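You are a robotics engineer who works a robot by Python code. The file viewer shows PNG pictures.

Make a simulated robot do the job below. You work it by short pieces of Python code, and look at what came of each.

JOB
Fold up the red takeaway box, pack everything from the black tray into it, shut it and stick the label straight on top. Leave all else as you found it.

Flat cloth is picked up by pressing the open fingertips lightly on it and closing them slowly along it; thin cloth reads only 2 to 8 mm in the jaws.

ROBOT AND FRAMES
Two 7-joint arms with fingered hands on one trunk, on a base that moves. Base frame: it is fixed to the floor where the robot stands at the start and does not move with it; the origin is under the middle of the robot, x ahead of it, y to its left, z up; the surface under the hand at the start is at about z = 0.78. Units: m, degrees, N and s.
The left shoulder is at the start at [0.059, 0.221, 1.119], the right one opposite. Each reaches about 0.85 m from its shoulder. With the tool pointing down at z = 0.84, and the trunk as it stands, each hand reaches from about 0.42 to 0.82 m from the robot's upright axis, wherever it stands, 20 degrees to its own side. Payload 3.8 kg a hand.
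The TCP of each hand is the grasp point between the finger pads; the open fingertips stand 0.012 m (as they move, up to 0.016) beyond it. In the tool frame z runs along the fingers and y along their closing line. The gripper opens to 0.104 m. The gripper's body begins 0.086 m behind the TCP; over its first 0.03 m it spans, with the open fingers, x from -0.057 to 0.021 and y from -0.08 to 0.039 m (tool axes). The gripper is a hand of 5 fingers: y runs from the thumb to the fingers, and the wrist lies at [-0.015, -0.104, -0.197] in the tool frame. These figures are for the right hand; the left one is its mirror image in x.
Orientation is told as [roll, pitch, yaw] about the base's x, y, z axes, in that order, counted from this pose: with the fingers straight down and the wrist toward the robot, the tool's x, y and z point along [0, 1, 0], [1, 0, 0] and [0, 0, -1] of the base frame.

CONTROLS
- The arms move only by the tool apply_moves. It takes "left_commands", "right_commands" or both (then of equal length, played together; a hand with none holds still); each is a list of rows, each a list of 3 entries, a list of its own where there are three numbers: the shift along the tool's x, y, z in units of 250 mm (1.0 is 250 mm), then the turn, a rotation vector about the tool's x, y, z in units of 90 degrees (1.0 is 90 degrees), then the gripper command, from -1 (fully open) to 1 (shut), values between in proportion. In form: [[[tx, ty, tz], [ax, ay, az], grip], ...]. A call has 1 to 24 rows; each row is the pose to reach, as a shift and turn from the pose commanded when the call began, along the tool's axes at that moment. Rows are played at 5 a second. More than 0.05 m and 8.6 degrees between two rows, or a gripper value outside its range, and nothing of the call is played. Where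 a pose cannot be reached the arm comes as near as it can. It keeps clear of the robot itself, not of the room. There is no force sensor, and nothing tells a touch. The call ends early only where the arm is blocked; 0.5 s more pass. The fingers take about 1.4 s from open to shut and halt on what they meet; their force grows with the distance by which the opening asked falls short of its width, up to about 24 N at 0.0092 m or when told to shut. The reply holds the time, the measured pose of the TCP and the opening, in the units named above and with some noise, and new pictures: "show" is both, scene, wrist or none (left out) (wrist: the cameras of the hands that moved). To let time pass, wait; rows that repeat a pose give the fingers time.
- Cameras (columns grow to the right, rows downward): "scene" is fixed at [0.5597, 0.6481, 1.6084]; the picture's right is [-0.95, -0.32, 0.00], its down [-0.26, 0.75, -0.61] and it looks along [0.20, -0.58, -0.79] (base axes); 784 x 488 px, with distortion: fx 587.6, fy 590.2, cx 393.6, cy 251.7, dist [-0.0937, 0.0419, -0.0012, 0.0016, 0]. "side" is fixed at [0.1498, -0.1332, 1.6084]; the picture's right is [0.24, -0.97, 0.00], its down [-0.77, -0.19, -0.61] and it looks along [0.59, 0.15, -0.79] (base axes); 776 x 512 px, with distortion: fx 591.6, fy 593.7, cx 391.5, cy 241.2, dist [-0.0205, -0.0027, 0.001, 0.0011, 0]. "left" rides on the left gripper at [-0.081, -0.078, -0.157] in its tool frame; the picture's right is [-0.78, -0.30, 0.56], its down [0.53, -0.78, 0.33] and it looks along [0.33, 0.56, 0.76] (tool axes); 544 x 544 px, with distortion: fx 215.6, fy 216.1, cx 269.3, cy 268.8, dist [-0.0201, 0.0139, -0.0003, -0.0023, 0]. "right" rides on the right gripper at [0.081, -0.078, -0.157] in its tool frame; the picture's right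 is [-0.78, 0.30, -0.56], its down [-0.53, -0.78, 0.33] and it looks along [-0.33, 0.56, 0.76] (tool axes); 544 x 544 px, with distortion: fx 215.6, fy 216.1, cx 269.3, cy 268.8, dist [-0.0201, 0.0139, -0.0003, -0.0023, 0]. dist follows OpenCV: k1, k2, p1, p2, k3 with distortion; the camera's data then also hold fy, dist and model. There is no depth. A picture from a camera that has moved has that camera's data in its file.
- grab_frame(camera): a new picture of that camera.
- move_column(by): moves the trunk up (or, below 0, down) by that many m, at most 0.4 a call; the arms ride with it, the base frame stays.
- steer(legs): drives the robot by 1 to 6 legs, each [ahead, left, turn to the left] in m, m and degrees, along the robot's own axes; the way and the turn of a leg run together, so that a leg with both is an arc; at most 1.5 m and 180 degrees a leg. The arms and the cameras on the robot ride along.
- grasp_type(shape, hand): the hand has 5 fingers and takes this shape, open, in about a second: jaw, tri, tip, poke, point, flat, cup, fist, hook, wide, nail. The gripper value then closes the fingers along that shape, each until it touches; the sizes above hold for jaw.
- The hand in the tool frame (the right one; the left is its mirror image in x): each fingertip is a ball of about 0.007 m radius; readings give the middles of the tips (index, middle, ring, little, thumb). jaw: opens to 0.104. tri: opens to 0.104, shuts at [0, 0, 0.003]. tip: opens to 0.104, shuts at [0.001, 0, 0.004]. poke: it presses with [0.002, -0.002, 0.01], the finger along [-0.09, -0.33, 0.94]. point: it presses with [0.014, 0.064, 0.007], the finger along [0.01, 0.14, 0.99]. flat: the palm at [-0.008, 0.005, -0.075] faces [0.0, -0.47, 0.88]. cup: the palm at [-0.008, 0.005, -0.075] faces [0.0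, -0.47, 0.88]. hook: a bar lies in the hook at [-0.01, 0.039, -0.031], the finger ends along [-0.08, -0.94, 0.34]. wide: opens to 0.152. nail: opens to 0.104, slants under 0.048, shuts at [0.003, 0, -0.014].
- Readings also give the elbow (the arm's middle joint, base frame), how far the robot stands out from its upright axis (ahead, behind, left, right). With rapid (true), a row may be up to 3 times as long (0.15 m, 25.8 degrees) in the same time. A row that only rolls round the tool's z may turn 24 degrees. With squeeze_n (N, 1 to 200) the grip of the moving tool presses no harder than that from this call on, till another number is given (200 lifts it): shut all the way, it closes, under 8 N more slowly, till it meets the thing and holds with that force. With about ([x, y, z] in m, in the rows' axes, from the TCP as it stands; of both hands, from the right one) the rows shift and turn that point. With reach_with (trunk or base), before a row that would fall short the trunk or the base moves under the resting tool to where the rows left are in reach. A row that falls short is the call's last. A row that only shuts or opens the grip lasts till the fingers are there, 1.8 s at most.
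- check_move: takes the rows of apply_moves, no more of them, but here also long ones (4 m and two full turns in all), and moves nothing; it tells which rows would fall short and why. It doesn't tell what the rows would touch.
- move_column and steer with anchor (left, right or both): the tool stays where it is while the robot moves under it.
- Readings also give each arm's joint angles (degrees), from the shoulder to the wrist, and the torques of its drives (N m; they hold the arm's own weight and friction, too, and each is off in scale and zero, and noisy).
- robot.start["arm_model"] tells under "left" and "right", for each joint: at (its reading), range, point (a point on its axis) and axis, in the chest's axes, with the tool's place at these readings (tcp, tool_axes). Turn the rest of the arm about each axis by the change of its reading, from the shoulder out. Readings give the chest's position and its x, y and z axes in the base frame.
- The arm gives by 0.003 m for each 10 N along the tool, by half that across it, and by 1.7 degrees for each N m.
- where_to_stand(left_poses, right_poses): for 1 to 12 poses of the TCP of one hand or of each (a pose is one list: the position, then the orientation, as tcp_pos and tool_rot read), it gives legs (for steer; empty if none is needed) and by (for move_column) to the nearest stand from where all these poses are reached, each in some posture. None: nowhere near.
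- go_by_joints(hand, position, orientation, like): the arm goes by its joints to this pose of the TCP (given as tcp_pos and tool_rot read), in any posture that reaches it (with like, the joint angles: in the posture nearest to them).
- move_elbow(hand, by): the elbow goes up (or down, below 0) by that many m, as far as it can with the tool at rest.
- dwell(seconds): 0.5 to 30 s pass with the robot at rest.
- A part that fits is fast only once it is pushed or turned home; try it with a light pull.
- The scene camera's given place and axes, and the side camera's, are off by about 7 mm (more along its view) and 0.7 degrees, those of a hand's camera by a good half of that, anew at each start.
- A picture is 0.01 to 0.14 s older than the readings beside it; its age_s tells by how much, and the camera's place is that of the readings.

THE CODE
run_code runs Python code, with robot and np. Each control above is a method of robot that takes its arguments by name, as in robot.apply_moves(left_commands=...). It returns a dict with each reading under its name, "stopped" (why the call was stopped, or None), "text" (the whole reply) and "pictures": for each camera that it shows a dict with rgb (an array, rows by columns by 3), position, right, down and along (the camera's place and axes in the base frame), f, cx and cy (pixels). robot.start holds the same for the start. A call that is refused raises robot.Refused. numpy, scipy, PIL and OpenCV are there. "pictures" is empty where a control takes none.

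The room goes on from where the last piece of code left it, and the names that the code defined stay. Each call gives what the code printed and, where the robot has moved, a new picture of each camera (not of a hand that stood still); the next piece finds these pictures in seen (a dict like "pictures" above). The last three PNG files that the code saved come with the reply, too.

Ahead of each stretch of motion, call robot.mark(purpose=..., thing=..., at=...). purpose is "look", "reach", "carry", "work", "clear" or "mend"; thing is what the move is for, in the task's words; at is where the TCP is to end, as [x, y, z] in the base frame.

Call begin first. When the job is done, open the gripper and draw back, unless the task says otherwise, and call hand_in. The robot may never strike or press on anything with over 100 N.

Request:
begin()

```text
The code runs in /workdir/runs/start0.
time: 0.0
left_tcp_pos: [0.5171, 0.0636, 0.9914]
left_tool_rot: [0.0, 0.0, 0.0]
left_finger_gap: 0.1036
left_shape: jaw
left_fingertips: [[-0.0062, 0.0572, 0.0022], [0.0111, 0.0595, 0.0044], [0.0282, 0.0608, -0.0005], [0.0433, 0.0571, -0.0187], [0.0, -0.0591, 0.0019]]
left_joint angles: [68.5, 24.0, -44.2, 114.2, 34.3, -110.4, 52.9]
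left_joint torques: [13.25, -0.2, 5.3, 2.05, -0.56, 0.49, -0.05]
left_elbow: [0.3061, 0.3196, 0.992]
right_tcp_pos: [0.4341, -0.3275, 0.9582]
right_tool_rot: [0.0, 0.0, 0.0]
right_finger_gap: 0.1036
right_shape: jaw
right_fingertips: [[0.0057, 0.058, 0.0021], [-0.0112, 0.059, 0.0043], [-0.0281, 0.0592, -0.0002], [-0.0425, 0.0565, -0.0198], [0.0002, -0.0598, 0.0022]]
right_joint angles: [28.5, 117.3, -20.6, 134.1, 81.6, -43.3, 47.2]
right_joint torques: [5.19, 7.25, 6.46, -3.51, -0.43, 0.53, 0.02]
right_elbow: [0.0465, -0.4848, 1.2469]
trunk travel left (down, up): [-0.2, 0.256]
robot x, y, heading: [-0.0009, -0.0018, 0.2]
stands out: [0.594, 0.316, 0.391, 0.564]
chest position: [0.02, -0.0007, 1.1256]
chest axes: [[0.9851, 0.0, -0.1721], [0.0, 1.0, 0.0001], [0.1721, -0.0001, 0.9851]]
at 0 s; pictures: scene, right, left, side
```

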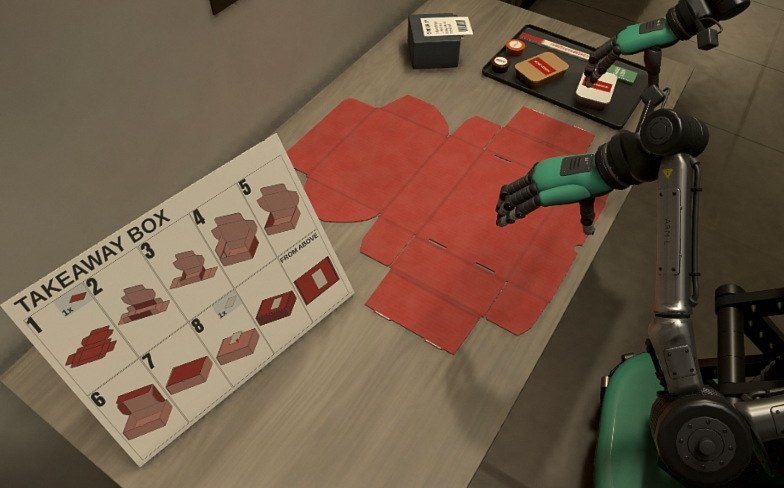

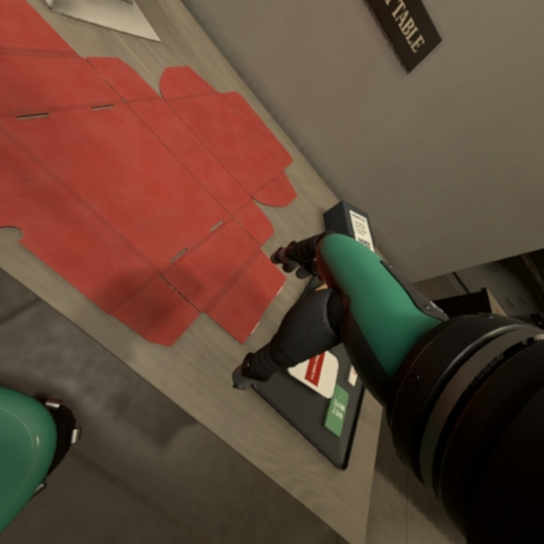

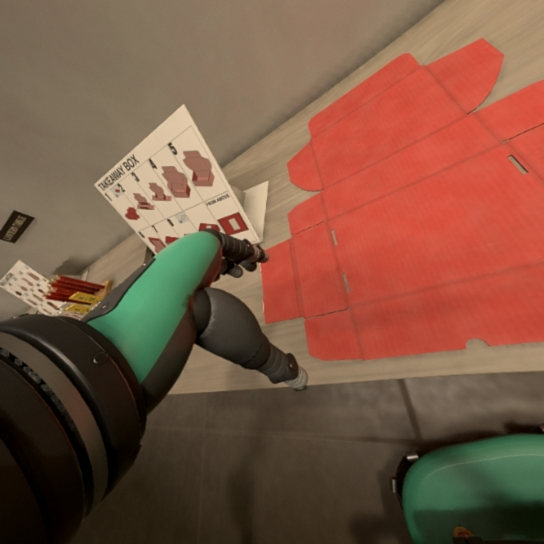

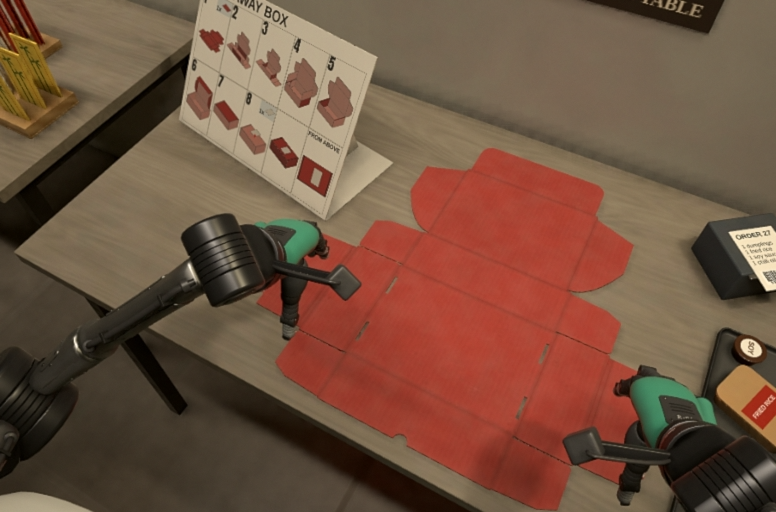

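```python
import cv2, json
from PIL import Image
S=robot.start
print(S.keys())
for k,v in S['pictures'].items():
    print(k,{a:(b if a!='rgb' else b.shape) for a,b in v.items()})
print(json.dumps(S['arm_model'],default=lambda o:np.asarray(o).tolist()))
def crop(p,box,s,name):
    im=Image.fromarray(p['rgb'] if isinstance(p,dict) else p).crop(box)
    im=im.resize((int(im.width*s),int(im.height*s)),Image.LANCZOS); im.save(name); return im
P=S['pictures']
crop(P['scene'],(0,120,370,480),3.5,'a.png')
crop(P['scene'],(390,0,700,150),4.5,'b.png')
crop(P['side'],(170,0,400,230),5,'c.png')
```

```text
dict_keys(['stopped', 'text', 'time', 'left_tcp_pos', 'left_tool_rot', 'left_finger_gap', 'left_shape', 'left_fingertips', 'left_joint angles', 'left_joint torques', 'left_elbow', 'right_tcp_pos', 'right_tool_rot', 'right_finger_gap', 'right_shape', 'right_fingertips', 'right_joint angles', 'right_joint torques', 'right_elbow', 'trunk travel left (down, up)', 'robot x, y, heading', 'stands out', 'chest position', 'chest axes', 'pictures', 'arm_model'])
scene {'position': array([0.5597, 0.6481, 1.6084]), 'right': array([-0.9457, -0.3249,  0.    ]), 'down': array([-0.2574,  0.7491, -0.6104]), 'along': array([ 0.1984, -0.5773, -0.7921]), 'f': 587.6, 'cx': 393.6, 'cy': 251.7, 'fy': 590.2, 'dist': array([-0.0937,  0.0419, -0.0012,  0.0016,  0.    ]), 'model': 'radial', 'age_s': 0.102, 'rgb': (488, 784, 3)}
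right {'position': array([ 0.3566, -0.2466,  1.1172]), 'right': array([ 0.2941, -0.7765,  0.5574]), 'down': array([-0.7778, -0.5333, -0.3325]), 'along': array([ 0.5554, -0.3358, -0.7608]), 'f': 215.6, 'cx': 269.3, 'cy': 268.8, 'fy': 216.1, 'dist': array([-0.0201,  0.0139, -0.0003, -0.0023,  0.    ]), 'model': 'radial', 'age_s': 0.043, 'rgb': (544, 544, 3)}
left {'position': array([ 0.4394, -0.0166,  1.1496]), 'right': array([-0.296 , -0.7764, -0.5563]), 'down': array([-0.7766,  0.5347, -0.3331]), 'along': array([ 0.5561,  0.3334, -0.7613]), 'f': 215.6, 'cx': 269.3, 'cy': 268.8, 'fy': 216.1, 'dist': array([-0.0201,  0.0139, -0.0003, -0.0023,  0.    ]), 'model': 'radial', 'age_s': 0.047, 'rgb': (544, 544, 3)}
side {'position': array([ 0.1498, -0.1332,  1.6084]), 'right': array([ 0.2399, -0.9708,  0.    ]), 'down': array([-0.7703, -0.1903, -0.6087]), 'along': array([ 0.5909,  0.146 , -0.7934]), 'f': 591.6, 'cx': 391.5, 'cy': 241.2, 'fy': 593.7, 'dist': array([-0.0205, -0.0027,  0.001 ,  0.0011,  0.    ]), 'model': 'radial', 'age_s': 0.056, 'rgb': (512, 776, 3)}
{"left": {"at": [68.51, 23.99, -44.17, 114.21, 34.28, -110.43, 52.89], "range": [[-66.0, 170.0], [-23.0, 147.0], [-147.0, 147.0], [2.0, 144.0], [-164.0, 164.0], [-115.0, 115.0], [-172.0, 172.0]], "point": [[0.0397, 0.1522, 0.0002], [0.0397, 0.2212, 0.0002], [0.1142, 0.2568, -0.0291], [0.3035, 0.3211, -0.0808], [0.3466, 0.2459, -0.0146], [0.376, 0.0793, 0.1306], [0.4161, 0.0793, 0.0931]], "axis": [[0.0, -1.0, 0.0001], [0.3662, 0.0001, 0.9305], [-0.8501, -0.4066, 0.3346], [0.0163, -0.6554, -0.7551], [-0.1314, 0.7473, -0.6514], [-0.5448, -0.6034, -0.5823], [-0.7303, 0.0, 0.6831]], "slides": [false, false, false, false, false, false, false], "tcp": [0.5128, 0.0642, -0.0457], "tool_axes": [[-0.0001, 1.0, -0.0001], [0.9851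, 0.0001, 0.1721], [0.1721, -0.0001, -0.9851]]}, "right": {"at": [28.46, 117.26, -20.61, 134.12, 81.56, -43.28, 47.22], "range": [[-66.0, 170.0], [-23.0, 147.0], [-147.0, 147.0], [2.0, 144.0], [-164.0, 164.0], [-115.0, 115.0], [-172.0, 172.0]], "point": [[0.0397, -0.152, 0.0002], [0.0397, -0.221, 0.0002], [0.0206, -0.2989, 0.0355], [0.0047, -0.4854, 0.1229], [0.1092, -0.4548, 0.1184], [0.2988, -0.3426, 0.0833], [0.3389, -0.3426, 0.0457]], "axis": [[0.0, -1.0, 0.0001], [-0.879, 0.0, -0.4768], [-0.2184, -0.8889, 0.4026], [-0.0872, 0.4287, 0.8992], [0.8498, 0.5031, -0.1574], [0.5014, -0.6793, 0.5358], [0.7301, -0.0001, -0.6833]], "slides": [false, false, false, false, false, false, false], "tcp": [0.4356, -0.3276, -0.093], "tool_axes": [[0.0002, 1.0, 0.0], [0.9851, -0.0002, 0.1718], [0.1718, 0.0, -0.9851]]}}
at 0 s; pictures: a.png, b.png, c.png
```

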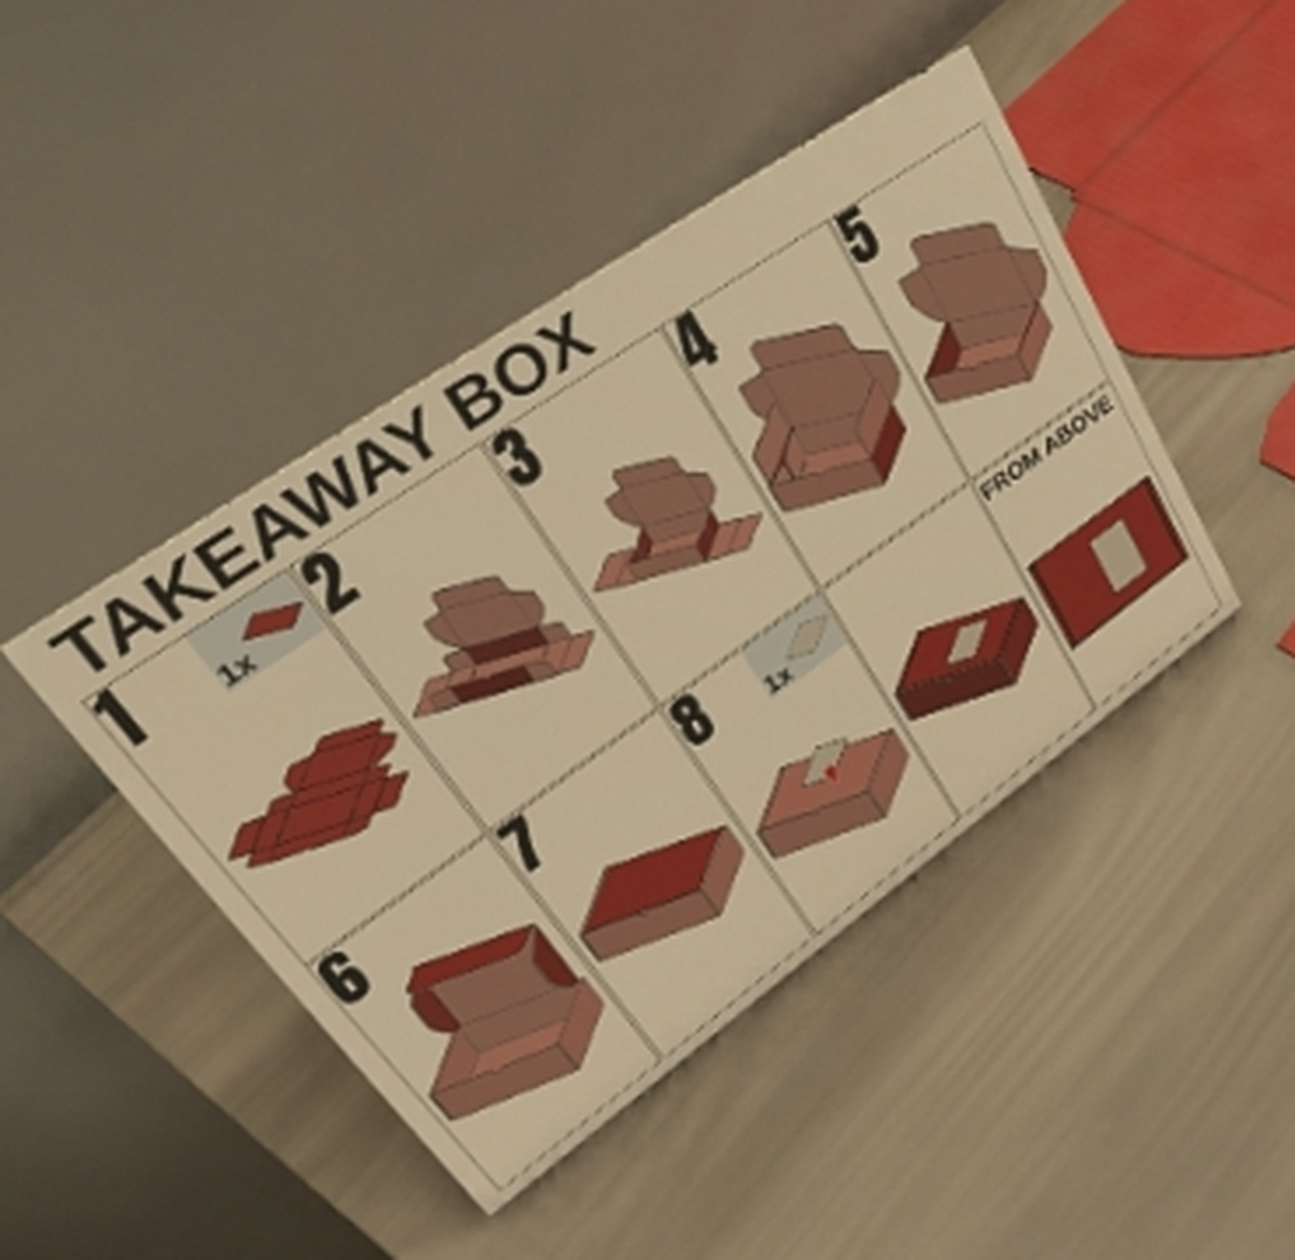

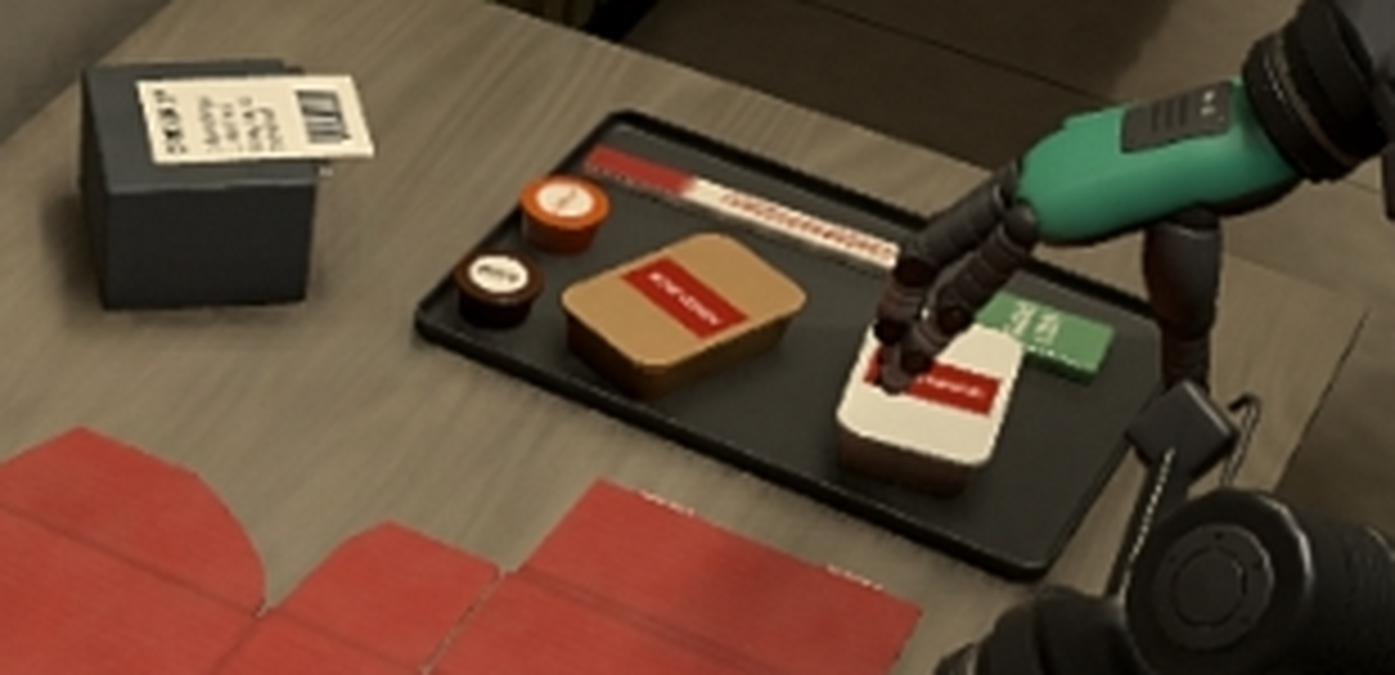

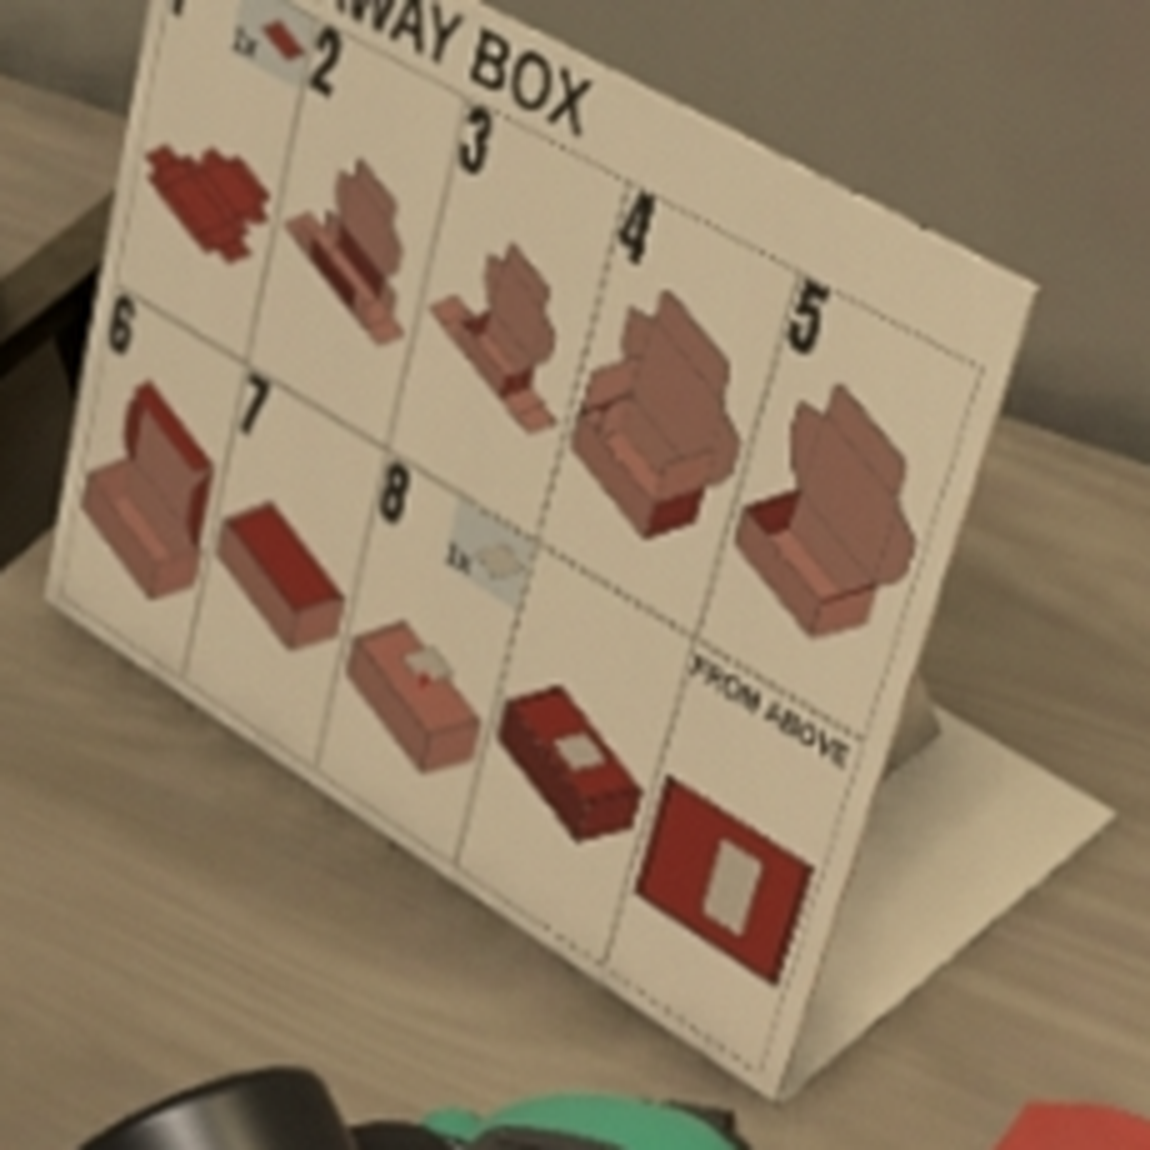

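```python
from scipy.spatial.transform import Rotation as Rot
from PIL import ImageDraw
def Kd(p):
    K=np.array([[p['f'],0,p['cx']],[0,p['fy'],p['cy']],[0,0,1.]]); return K,np.array(p['dist'],float)
def Rc(p):
    R=np.array([p['right'],p['down'],p['along']],float)
    u,_,vt=np.linalg.svd(R); return u@vt
def proj(p,X):
    X=np.asarray(X,float); sh=X.shape[:-1]; X=X.reshape(-1,3)
    c=(X-p['position'])@Rc(p).T
    x=c[:,0]/c[:,2]; y=c[:,1]/c[:,2]; k1,k2,p1,p2,k3=p['dist']; r2=x*x+y*y
    d=1+k1*r2+k2*r2**2+k3*r2**3
    xd=x*d+2*p1*x*y+p2*(r2+2*x*x); yd=y*d+p1*(r2+2*y*y)+2*p2*x*y
    uv=np.stack([p['f']*xd+p['cx'],p['fy']*yd+p['cy']],-1); uv[c[:,2]<=0.005]=-1e4
    return uv.reshape(sh+(2,))
def ray(p,uv):
    K,D=Kd(p); n=cv2.undistortPoints(np.array(uv,float).reshape(-1,1,2),K,D).reshape(-1,2)
    d=np.c_[n,np.ones(len(n))]@Rc(p); d/=np.linalg.norm(d,axis=1)[:,None]; return d
def back(p,uv,z=0.78):
    d=ray(p,uv); t=(z-p['position'][2])/d[:,2]; return (p['position']+d*t[:,None]).squeeze()
def tri(obs):
    A=np.zeros((3,3));b=np.zeros(3)
    for p,uv in obs:
        d=ray(p,uv)[0]; M=np.eye(3)-np.outer(d,d); A+=M; b+=M@p['position']
    X=np.linalg.solve(A,b); return X,[np.round(proj(p,X)-uv,1).tolist() for p,uv in obs]
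def ortho(p,xr,yr,z=0.78,res=0.001,grid=0.05,name=None):
    xs=np.arange(xr[1],xr[0],-res); ys=np.arange(yr[1],yr[0],-res)
    X,Y=np.meshgrid(xs,ys,indexing='ij'); uv=proj(p,np.stack([X,Y,np.full_like(X,z)],-1)).astype(np.float32)
    im=cv2.remap(p['rgb'],uv[...,0],uv[...,1],cv2.INTER_CUBIC)
    im=Image.fromarray(im); d=ImageDraw.Draw(im,'RGBA')
    if grid:
        for x in np.arange(np.ceil(xr[0]/grid)*grid,xr[1],grid):
            r=(xr[1]-x)/res; d.line([(0,r),(im.width,r)],fill=(0,255,255,50)); d.text((2,r),f'{x:.2f}',fill=(255,255,0))
        for y in np.arange(np.ceil(yr[0]/grid)*grid,yr[1],grid):
            c=(yr[1]-y)/res; d.line([(c,0),(c,im.height)],fill=(0,255,255,50)); d.text((c+2,2),f'{y:.2f}',fill=(255,255,0))
    if name: im.save(name)
    return im
def avg(cam,n=6):
    fr=[robot.grab_frame(camera=cam)['pictures'][cam] for i in range(n)]
    p=dict(fr[-1]); p['rgb']=np.mean([f['rgb'] for f in fr],0).round().astype(np.uint8)
    for k in ['position','right','down','along']: p[k]=np.mean([f[k] for f in fr],0)
    return p
P0={c:avg(c) for c in ['scene','side','left','right']}
ortho(P0['scene'],(0.3,1.05),(-0.7,0.4),res=0.0008,name='a.png')
ortho(P0['side'],(0.3,1.05),(-0.7,0.4),res=0.0008,name='b.png')
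ortho(P0['left'],(0.3,1.05),(-0.7,0.4),res=0.0008,name='c.png')
```

```text
at 0 s; pictures: a.png, b.png, c.png
```

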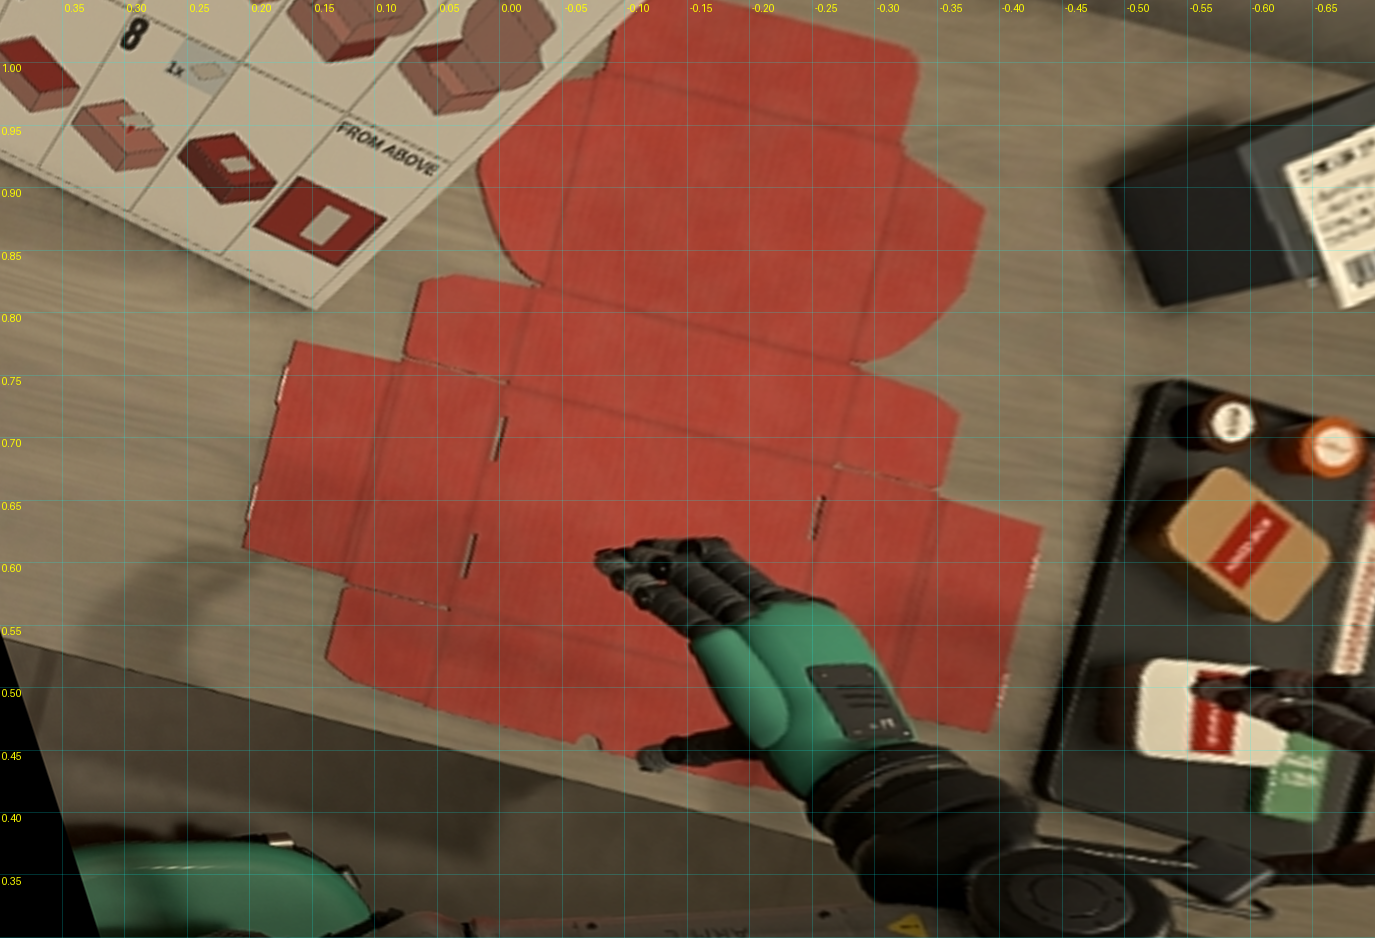

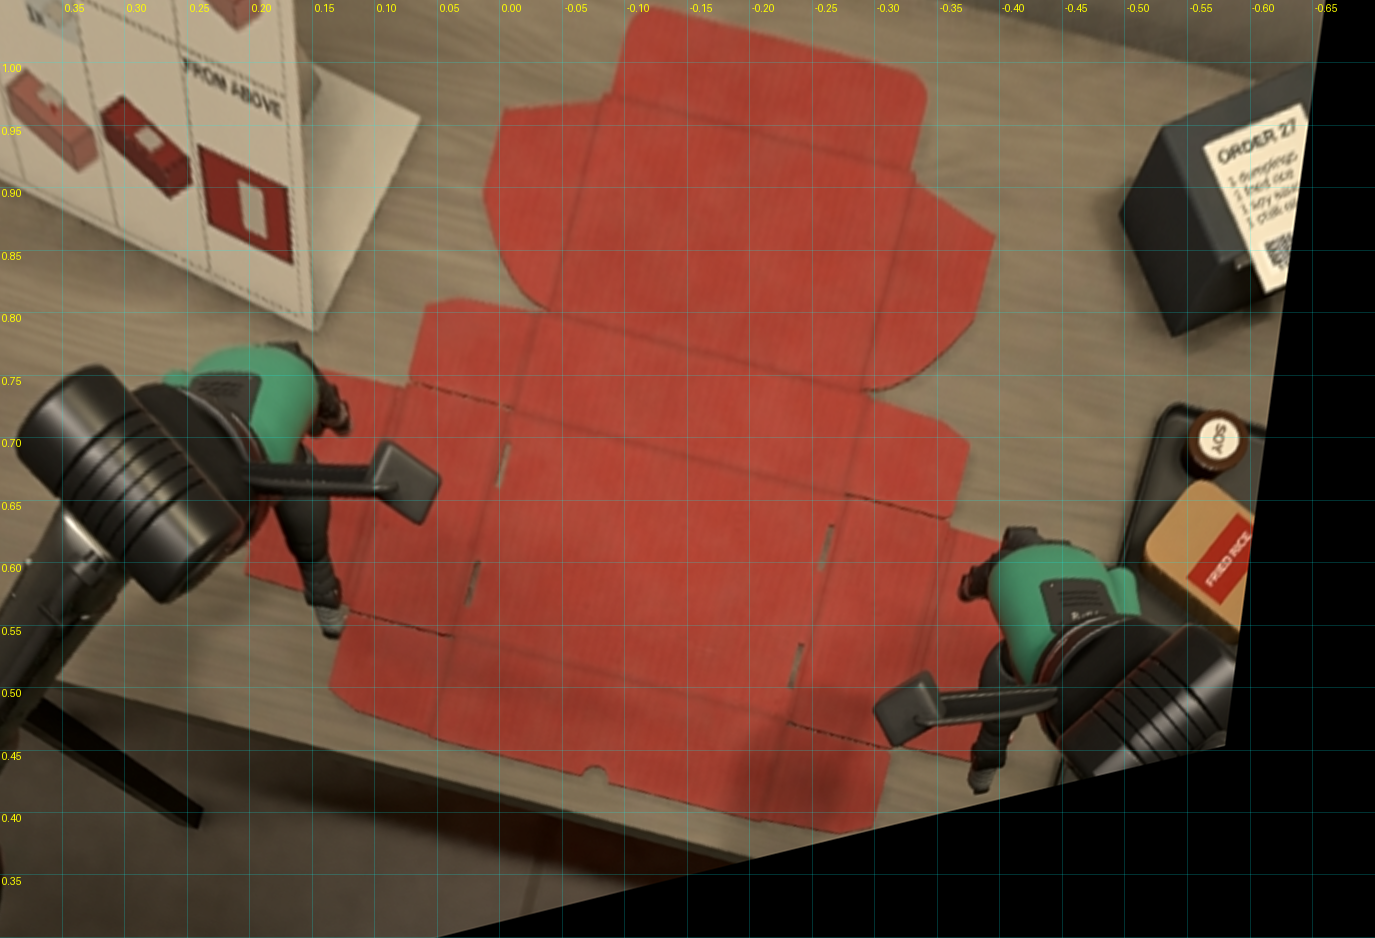

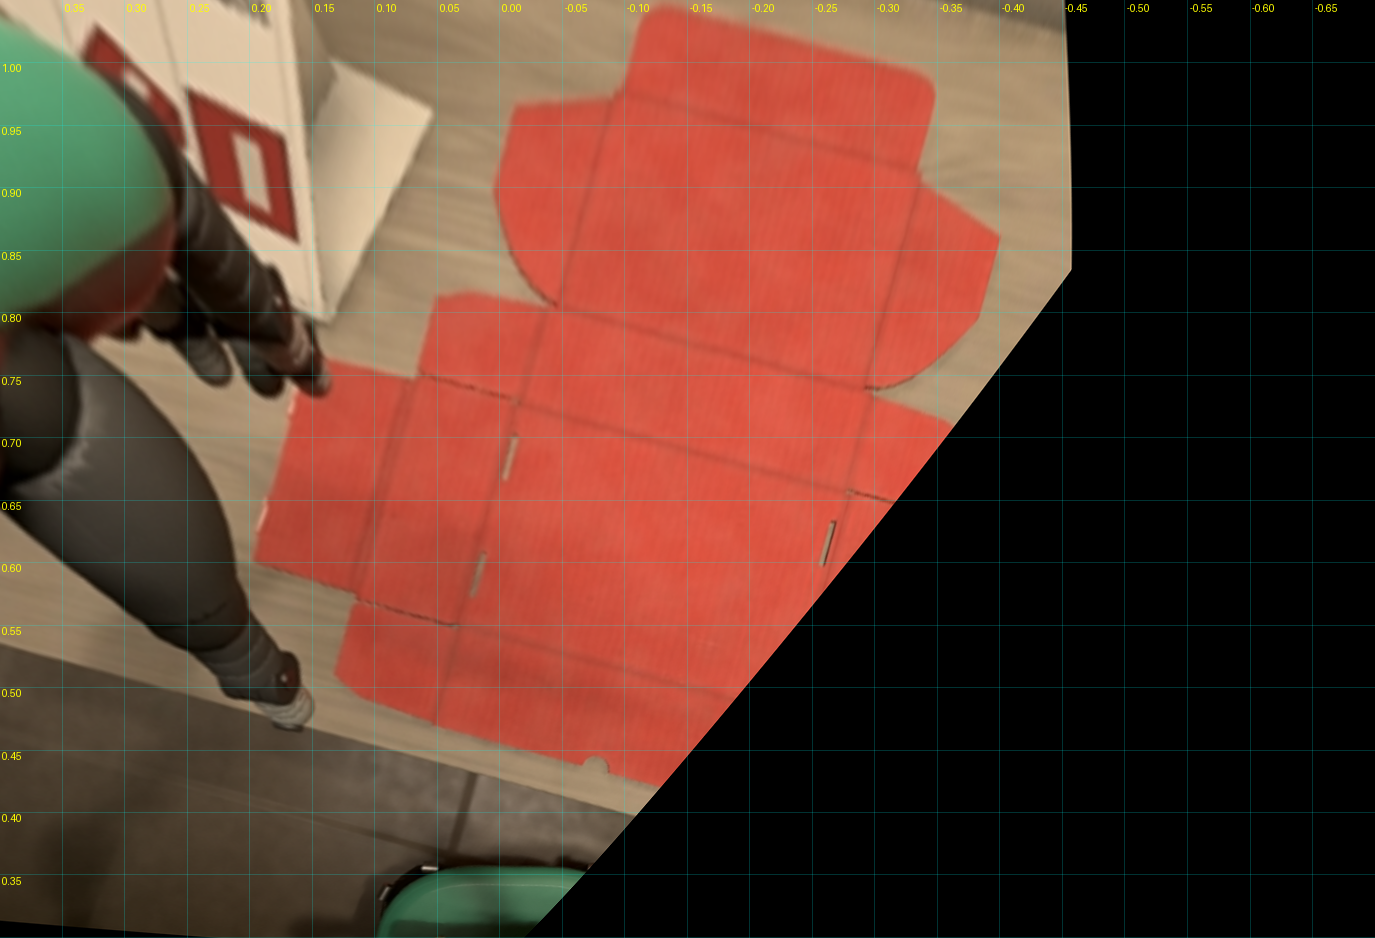

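```python
ortho(P0['right'],(0.3,1.05),(-0.7,0.4),res=0.0008,name='a.png')
crop(P0['scene'],(330,80,640,370),4.5,'b.png')
crop(P0['left'],(200,20,544,400),3.6,'c.png')
```

```text
at 0 s; pictures: a.png, b.png, c.png
```

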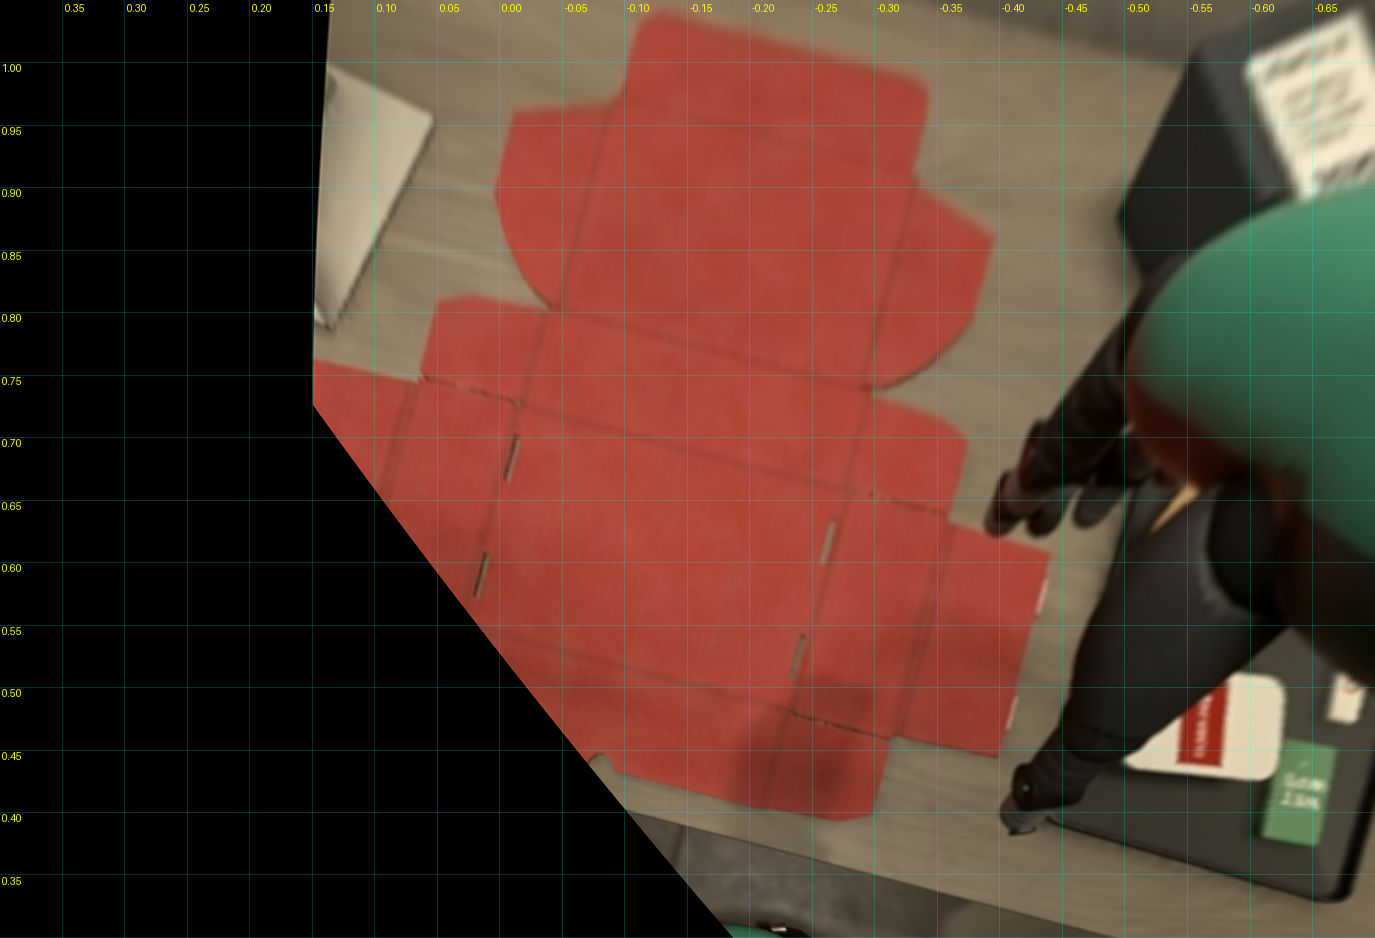

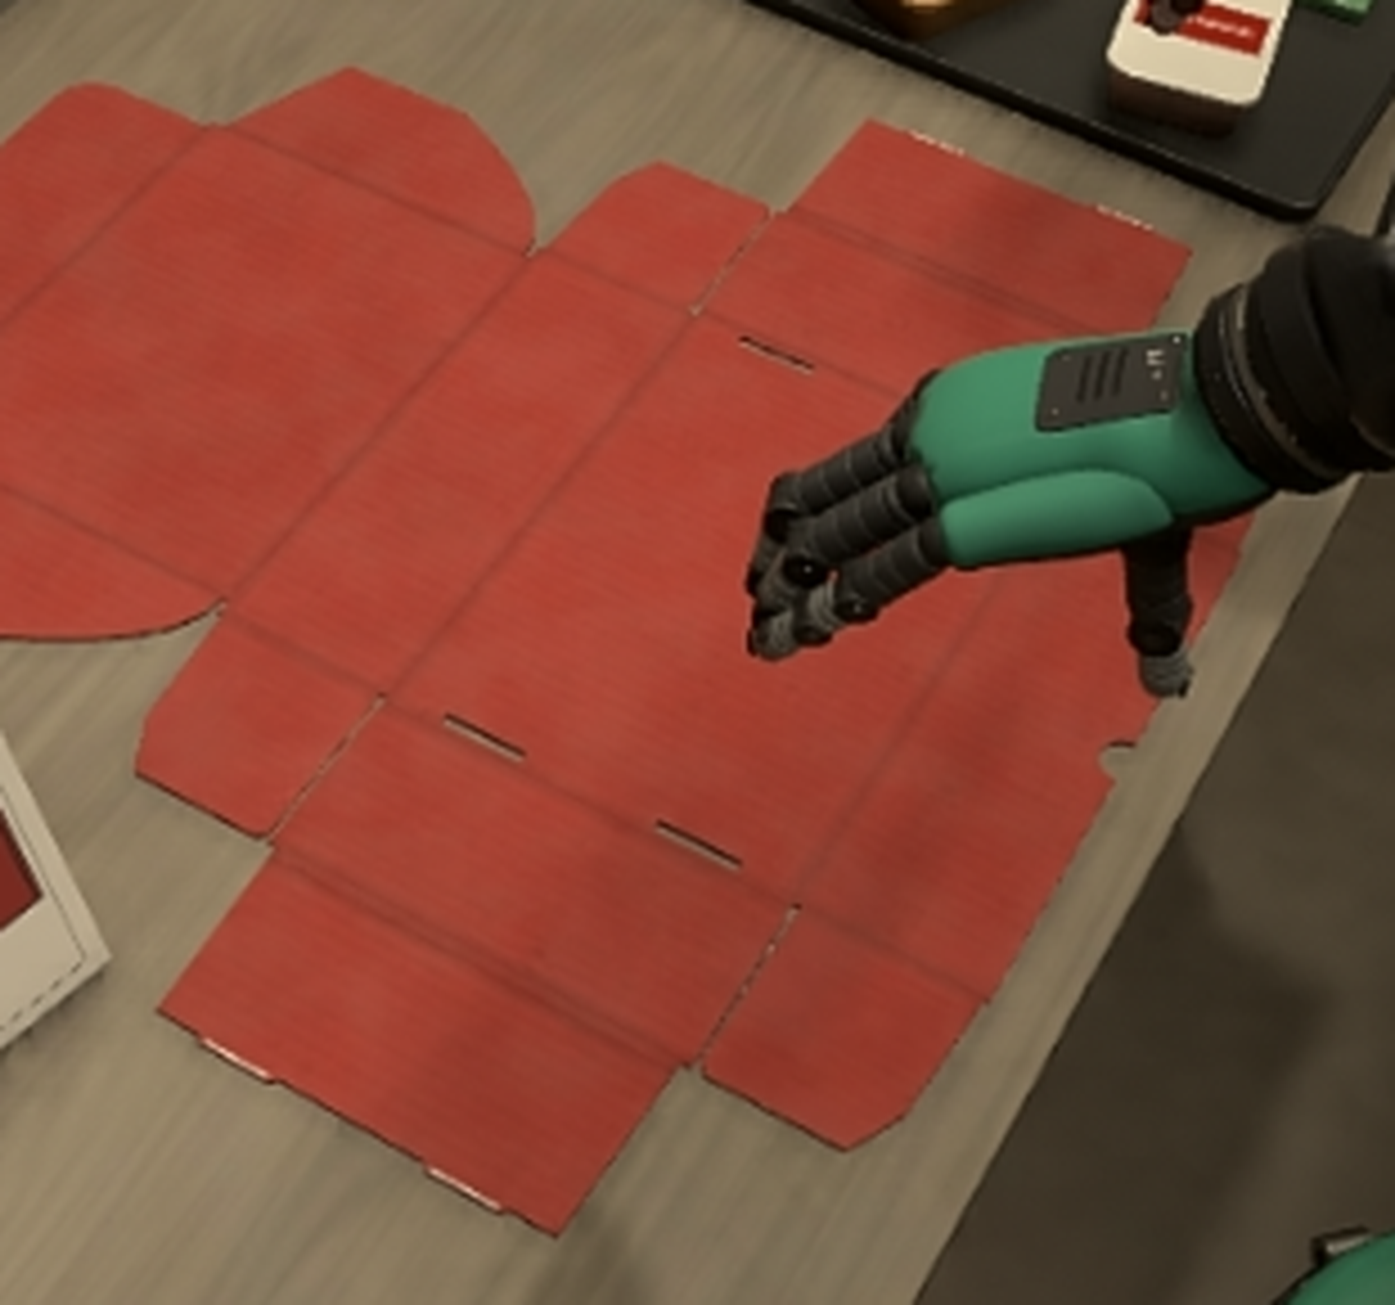

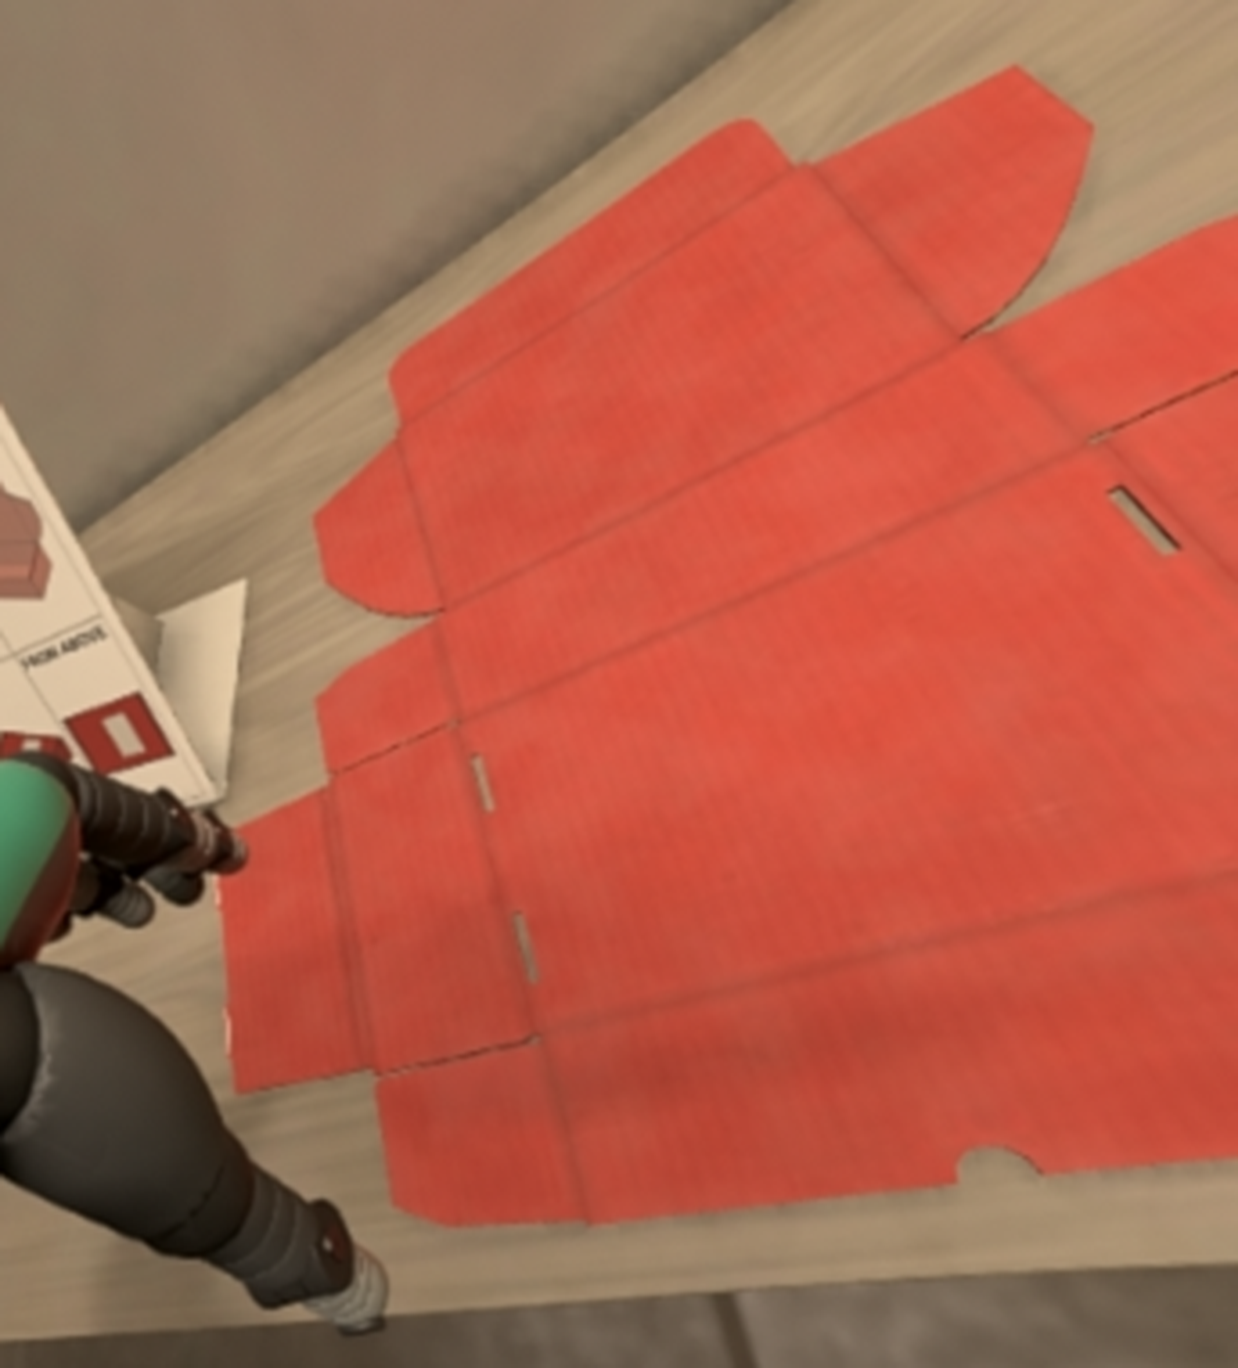

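```python
from scipy.optimize import least_squares
def o2w(c,r,xr=(0.3,1.05),yr=(-0.7,0.4),res=0.0008,z=0.78): return np.array([xr[1]-r*res,yr[1]-c*res,z])
O={c:np.array(ortho(P0[c],(0.3,1.05),(-0.7,0.4),res=0.0008,grid=0)).astype(np.float32) for c in P0}
def red(im):
    r=(im[...,0]-im[...,1])/(im[...,0]+im[...,1]+1); return np.clip((r-0.10)/0.35,0,1).astype(np.float32)
RD={c:red(O[c]) for c in O}
F={ # approx ortho px
'dustL':dict(side=(503,109),left=(515,105),right=(514,110)),
'dustR':dict(side=(995,236),left=(1001,236),right=(995,237),scene=(986,210)),
'dustLroot':dict(side=(545,309),left=(553,305),right=(550,308),scene=(538,286)),
'dustRroot':dict(side=(868,392),left=(872,391),right=(868,391),scene=(856,364)),
'tuckLroot':dict(side=(609,98),left=(620,94),right=(619,99),scene=(603,71)),
'tuckRroot':dict(side=(913,174),left=(919,175),right=(915,178),scene=(903,148)),
'tuckR':dict(side=(922,78),left=(931,78),right=(924,78),scene=(914,52)),
'earBL':dict(side=(426,304),left=(436,296),right=(438,301),scene=(421,282)),
'earBR':dict(side=(970,442),right=(969,439),scene=(961,413)),
'earFL':dict(side=(329,687),left=(334,673),scene=(325,658)),
'earFR':dict(side=(873,826),right=(872,815)),
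'inLn':dict(side=(245,573),left=(253,561),scene=(243,547)),
'inRf':dict(right=(1050,552),scene=(1043,527)),
'inRn':dict(right=(998,758),scene=(990,733)),
'notch':dict(side=(595,770),left=(595,761),scene=(588,740)),
'cBL':dict(side=(408,384),left=(416,375),right=(418,379),scene=(402,358)),
'cBR':dict(side=(950,523),right=(947,520),scene=(940,494)),
'cFL':dict(side=(350,606),left=(356,596),scene=(344,581)),
'cFR':dict(side=(892,749),right=(892,738)),
'sLf':dict(side=(503,467),left=(510,457),right=(512,459),scene=(501,439)),
'sLn':dict(side=(473,584),left=(478,575),right=(481,575),scene=(470,556)),
'sRf':dict(side=(826,548),left=(828,543),right=(828,543),scene=(818,518)),
'sRn':dict(side=(797,666),right=(797,657)),
}
OBS=[]
for n,d in F.items():
    ref=list(d)[0]; c0,r0=d[ref]; h=22
    T=cv2.GaussianBlur(RD[ref],(0,0),1.2)[r0-h:r0+h+1,c0-h:c0+h+1]
    for cam,(c,r) in d.items():
        if cam==ref: cc,rr=c,r
        else:
            s=5; I=cv2.GaussianBlur(RD[cam],(0,0),1.2)[r-h-s:r+h+s+1,c-h-s:c+h+s+1]
            M=cv2.matchTemplate(I,T,cv2.TM_CCOEFF_NORMED); M2=cv2.resize(M,None,fx=10,fy=10,interpolation=cv2.INTER_CUBIC)
            j,i=np.unravel_index(M2.argmax(),M2.shape); cc=c+(i+.5)/10-.5-s; rr=r+(j+.5)/10-.5-s
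            if M2.max()<0.8 or max(abs(cc-c),abs(rr-r))>4: print('weak',n,cam,M2.max(),cc-c,rr-r); cc,rr=c,r
        OBS.append((n,cam,proj(P0[cam],o2w(cc,rr))))
# fingertips overlay
R0=Rot.from_matrix(np.array([[0,1,0],[1,0,0],[0,0,-1.]]).T)
def toolR(rpy): return (Rot.from_euler('xyz',rpy,degrees=True)*R0).as_matrix()
def tips(r,h): return np.array(r[h+'_tcp_pos'])+np.array(r[h+'_fingertips'])@toolR(r[h+'_tool_rot']).T
def overlay(p,pts,box,s,name,lines=None):
    im=crop(p,box,s,name); d=ImageDraw.Draw(im)
    for X in pts:
        u=(proj(p,X)+.5-box[:2])*s; rad=0.007*p['f']/np.linalg.norm(X-p['position'])*s
        d.ellipse([u[0]-rad,u[1]-rad,u[0]+rad,u[1]+rad],outline=(0,255,255))
    for L in (lines or []):
        L=np.asarray(L); L=np.concatenate([np.linspace(a,b,8) for a,b in zip(L[:-1],L[1:])])
        u=(proj(p,L)+.5-box[:2])*s
        if u.min()>-3000: d.line([tuple(a) for a in u],fill=(255,255,0))
    im.save(name); return im
TT=np.r_[tips(S,'left'),tips(S,'right')]
overlay(P0['scene'],TT,(480,50,680,250),6,'a.png')
overlay(P0['side'],TT,(250,200,370,360),7,'b.png')
overlay(P0['side'],TT,(580,350,700,512),7,'c.png')
```

```text
weak dustLroot right 0.97972775 4.149999999999977 -1.5500000000000114
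weak tuckR right 0.98598605 -0.75 4.25
weak cFR right 0.6154736 -2.3500000000000227 0.5499999999999545
weak sLf scene 0.96282476 -4.149999999999977 0.6499999999999773
at 0 s; pictures: a.png, b.png, c.png
```

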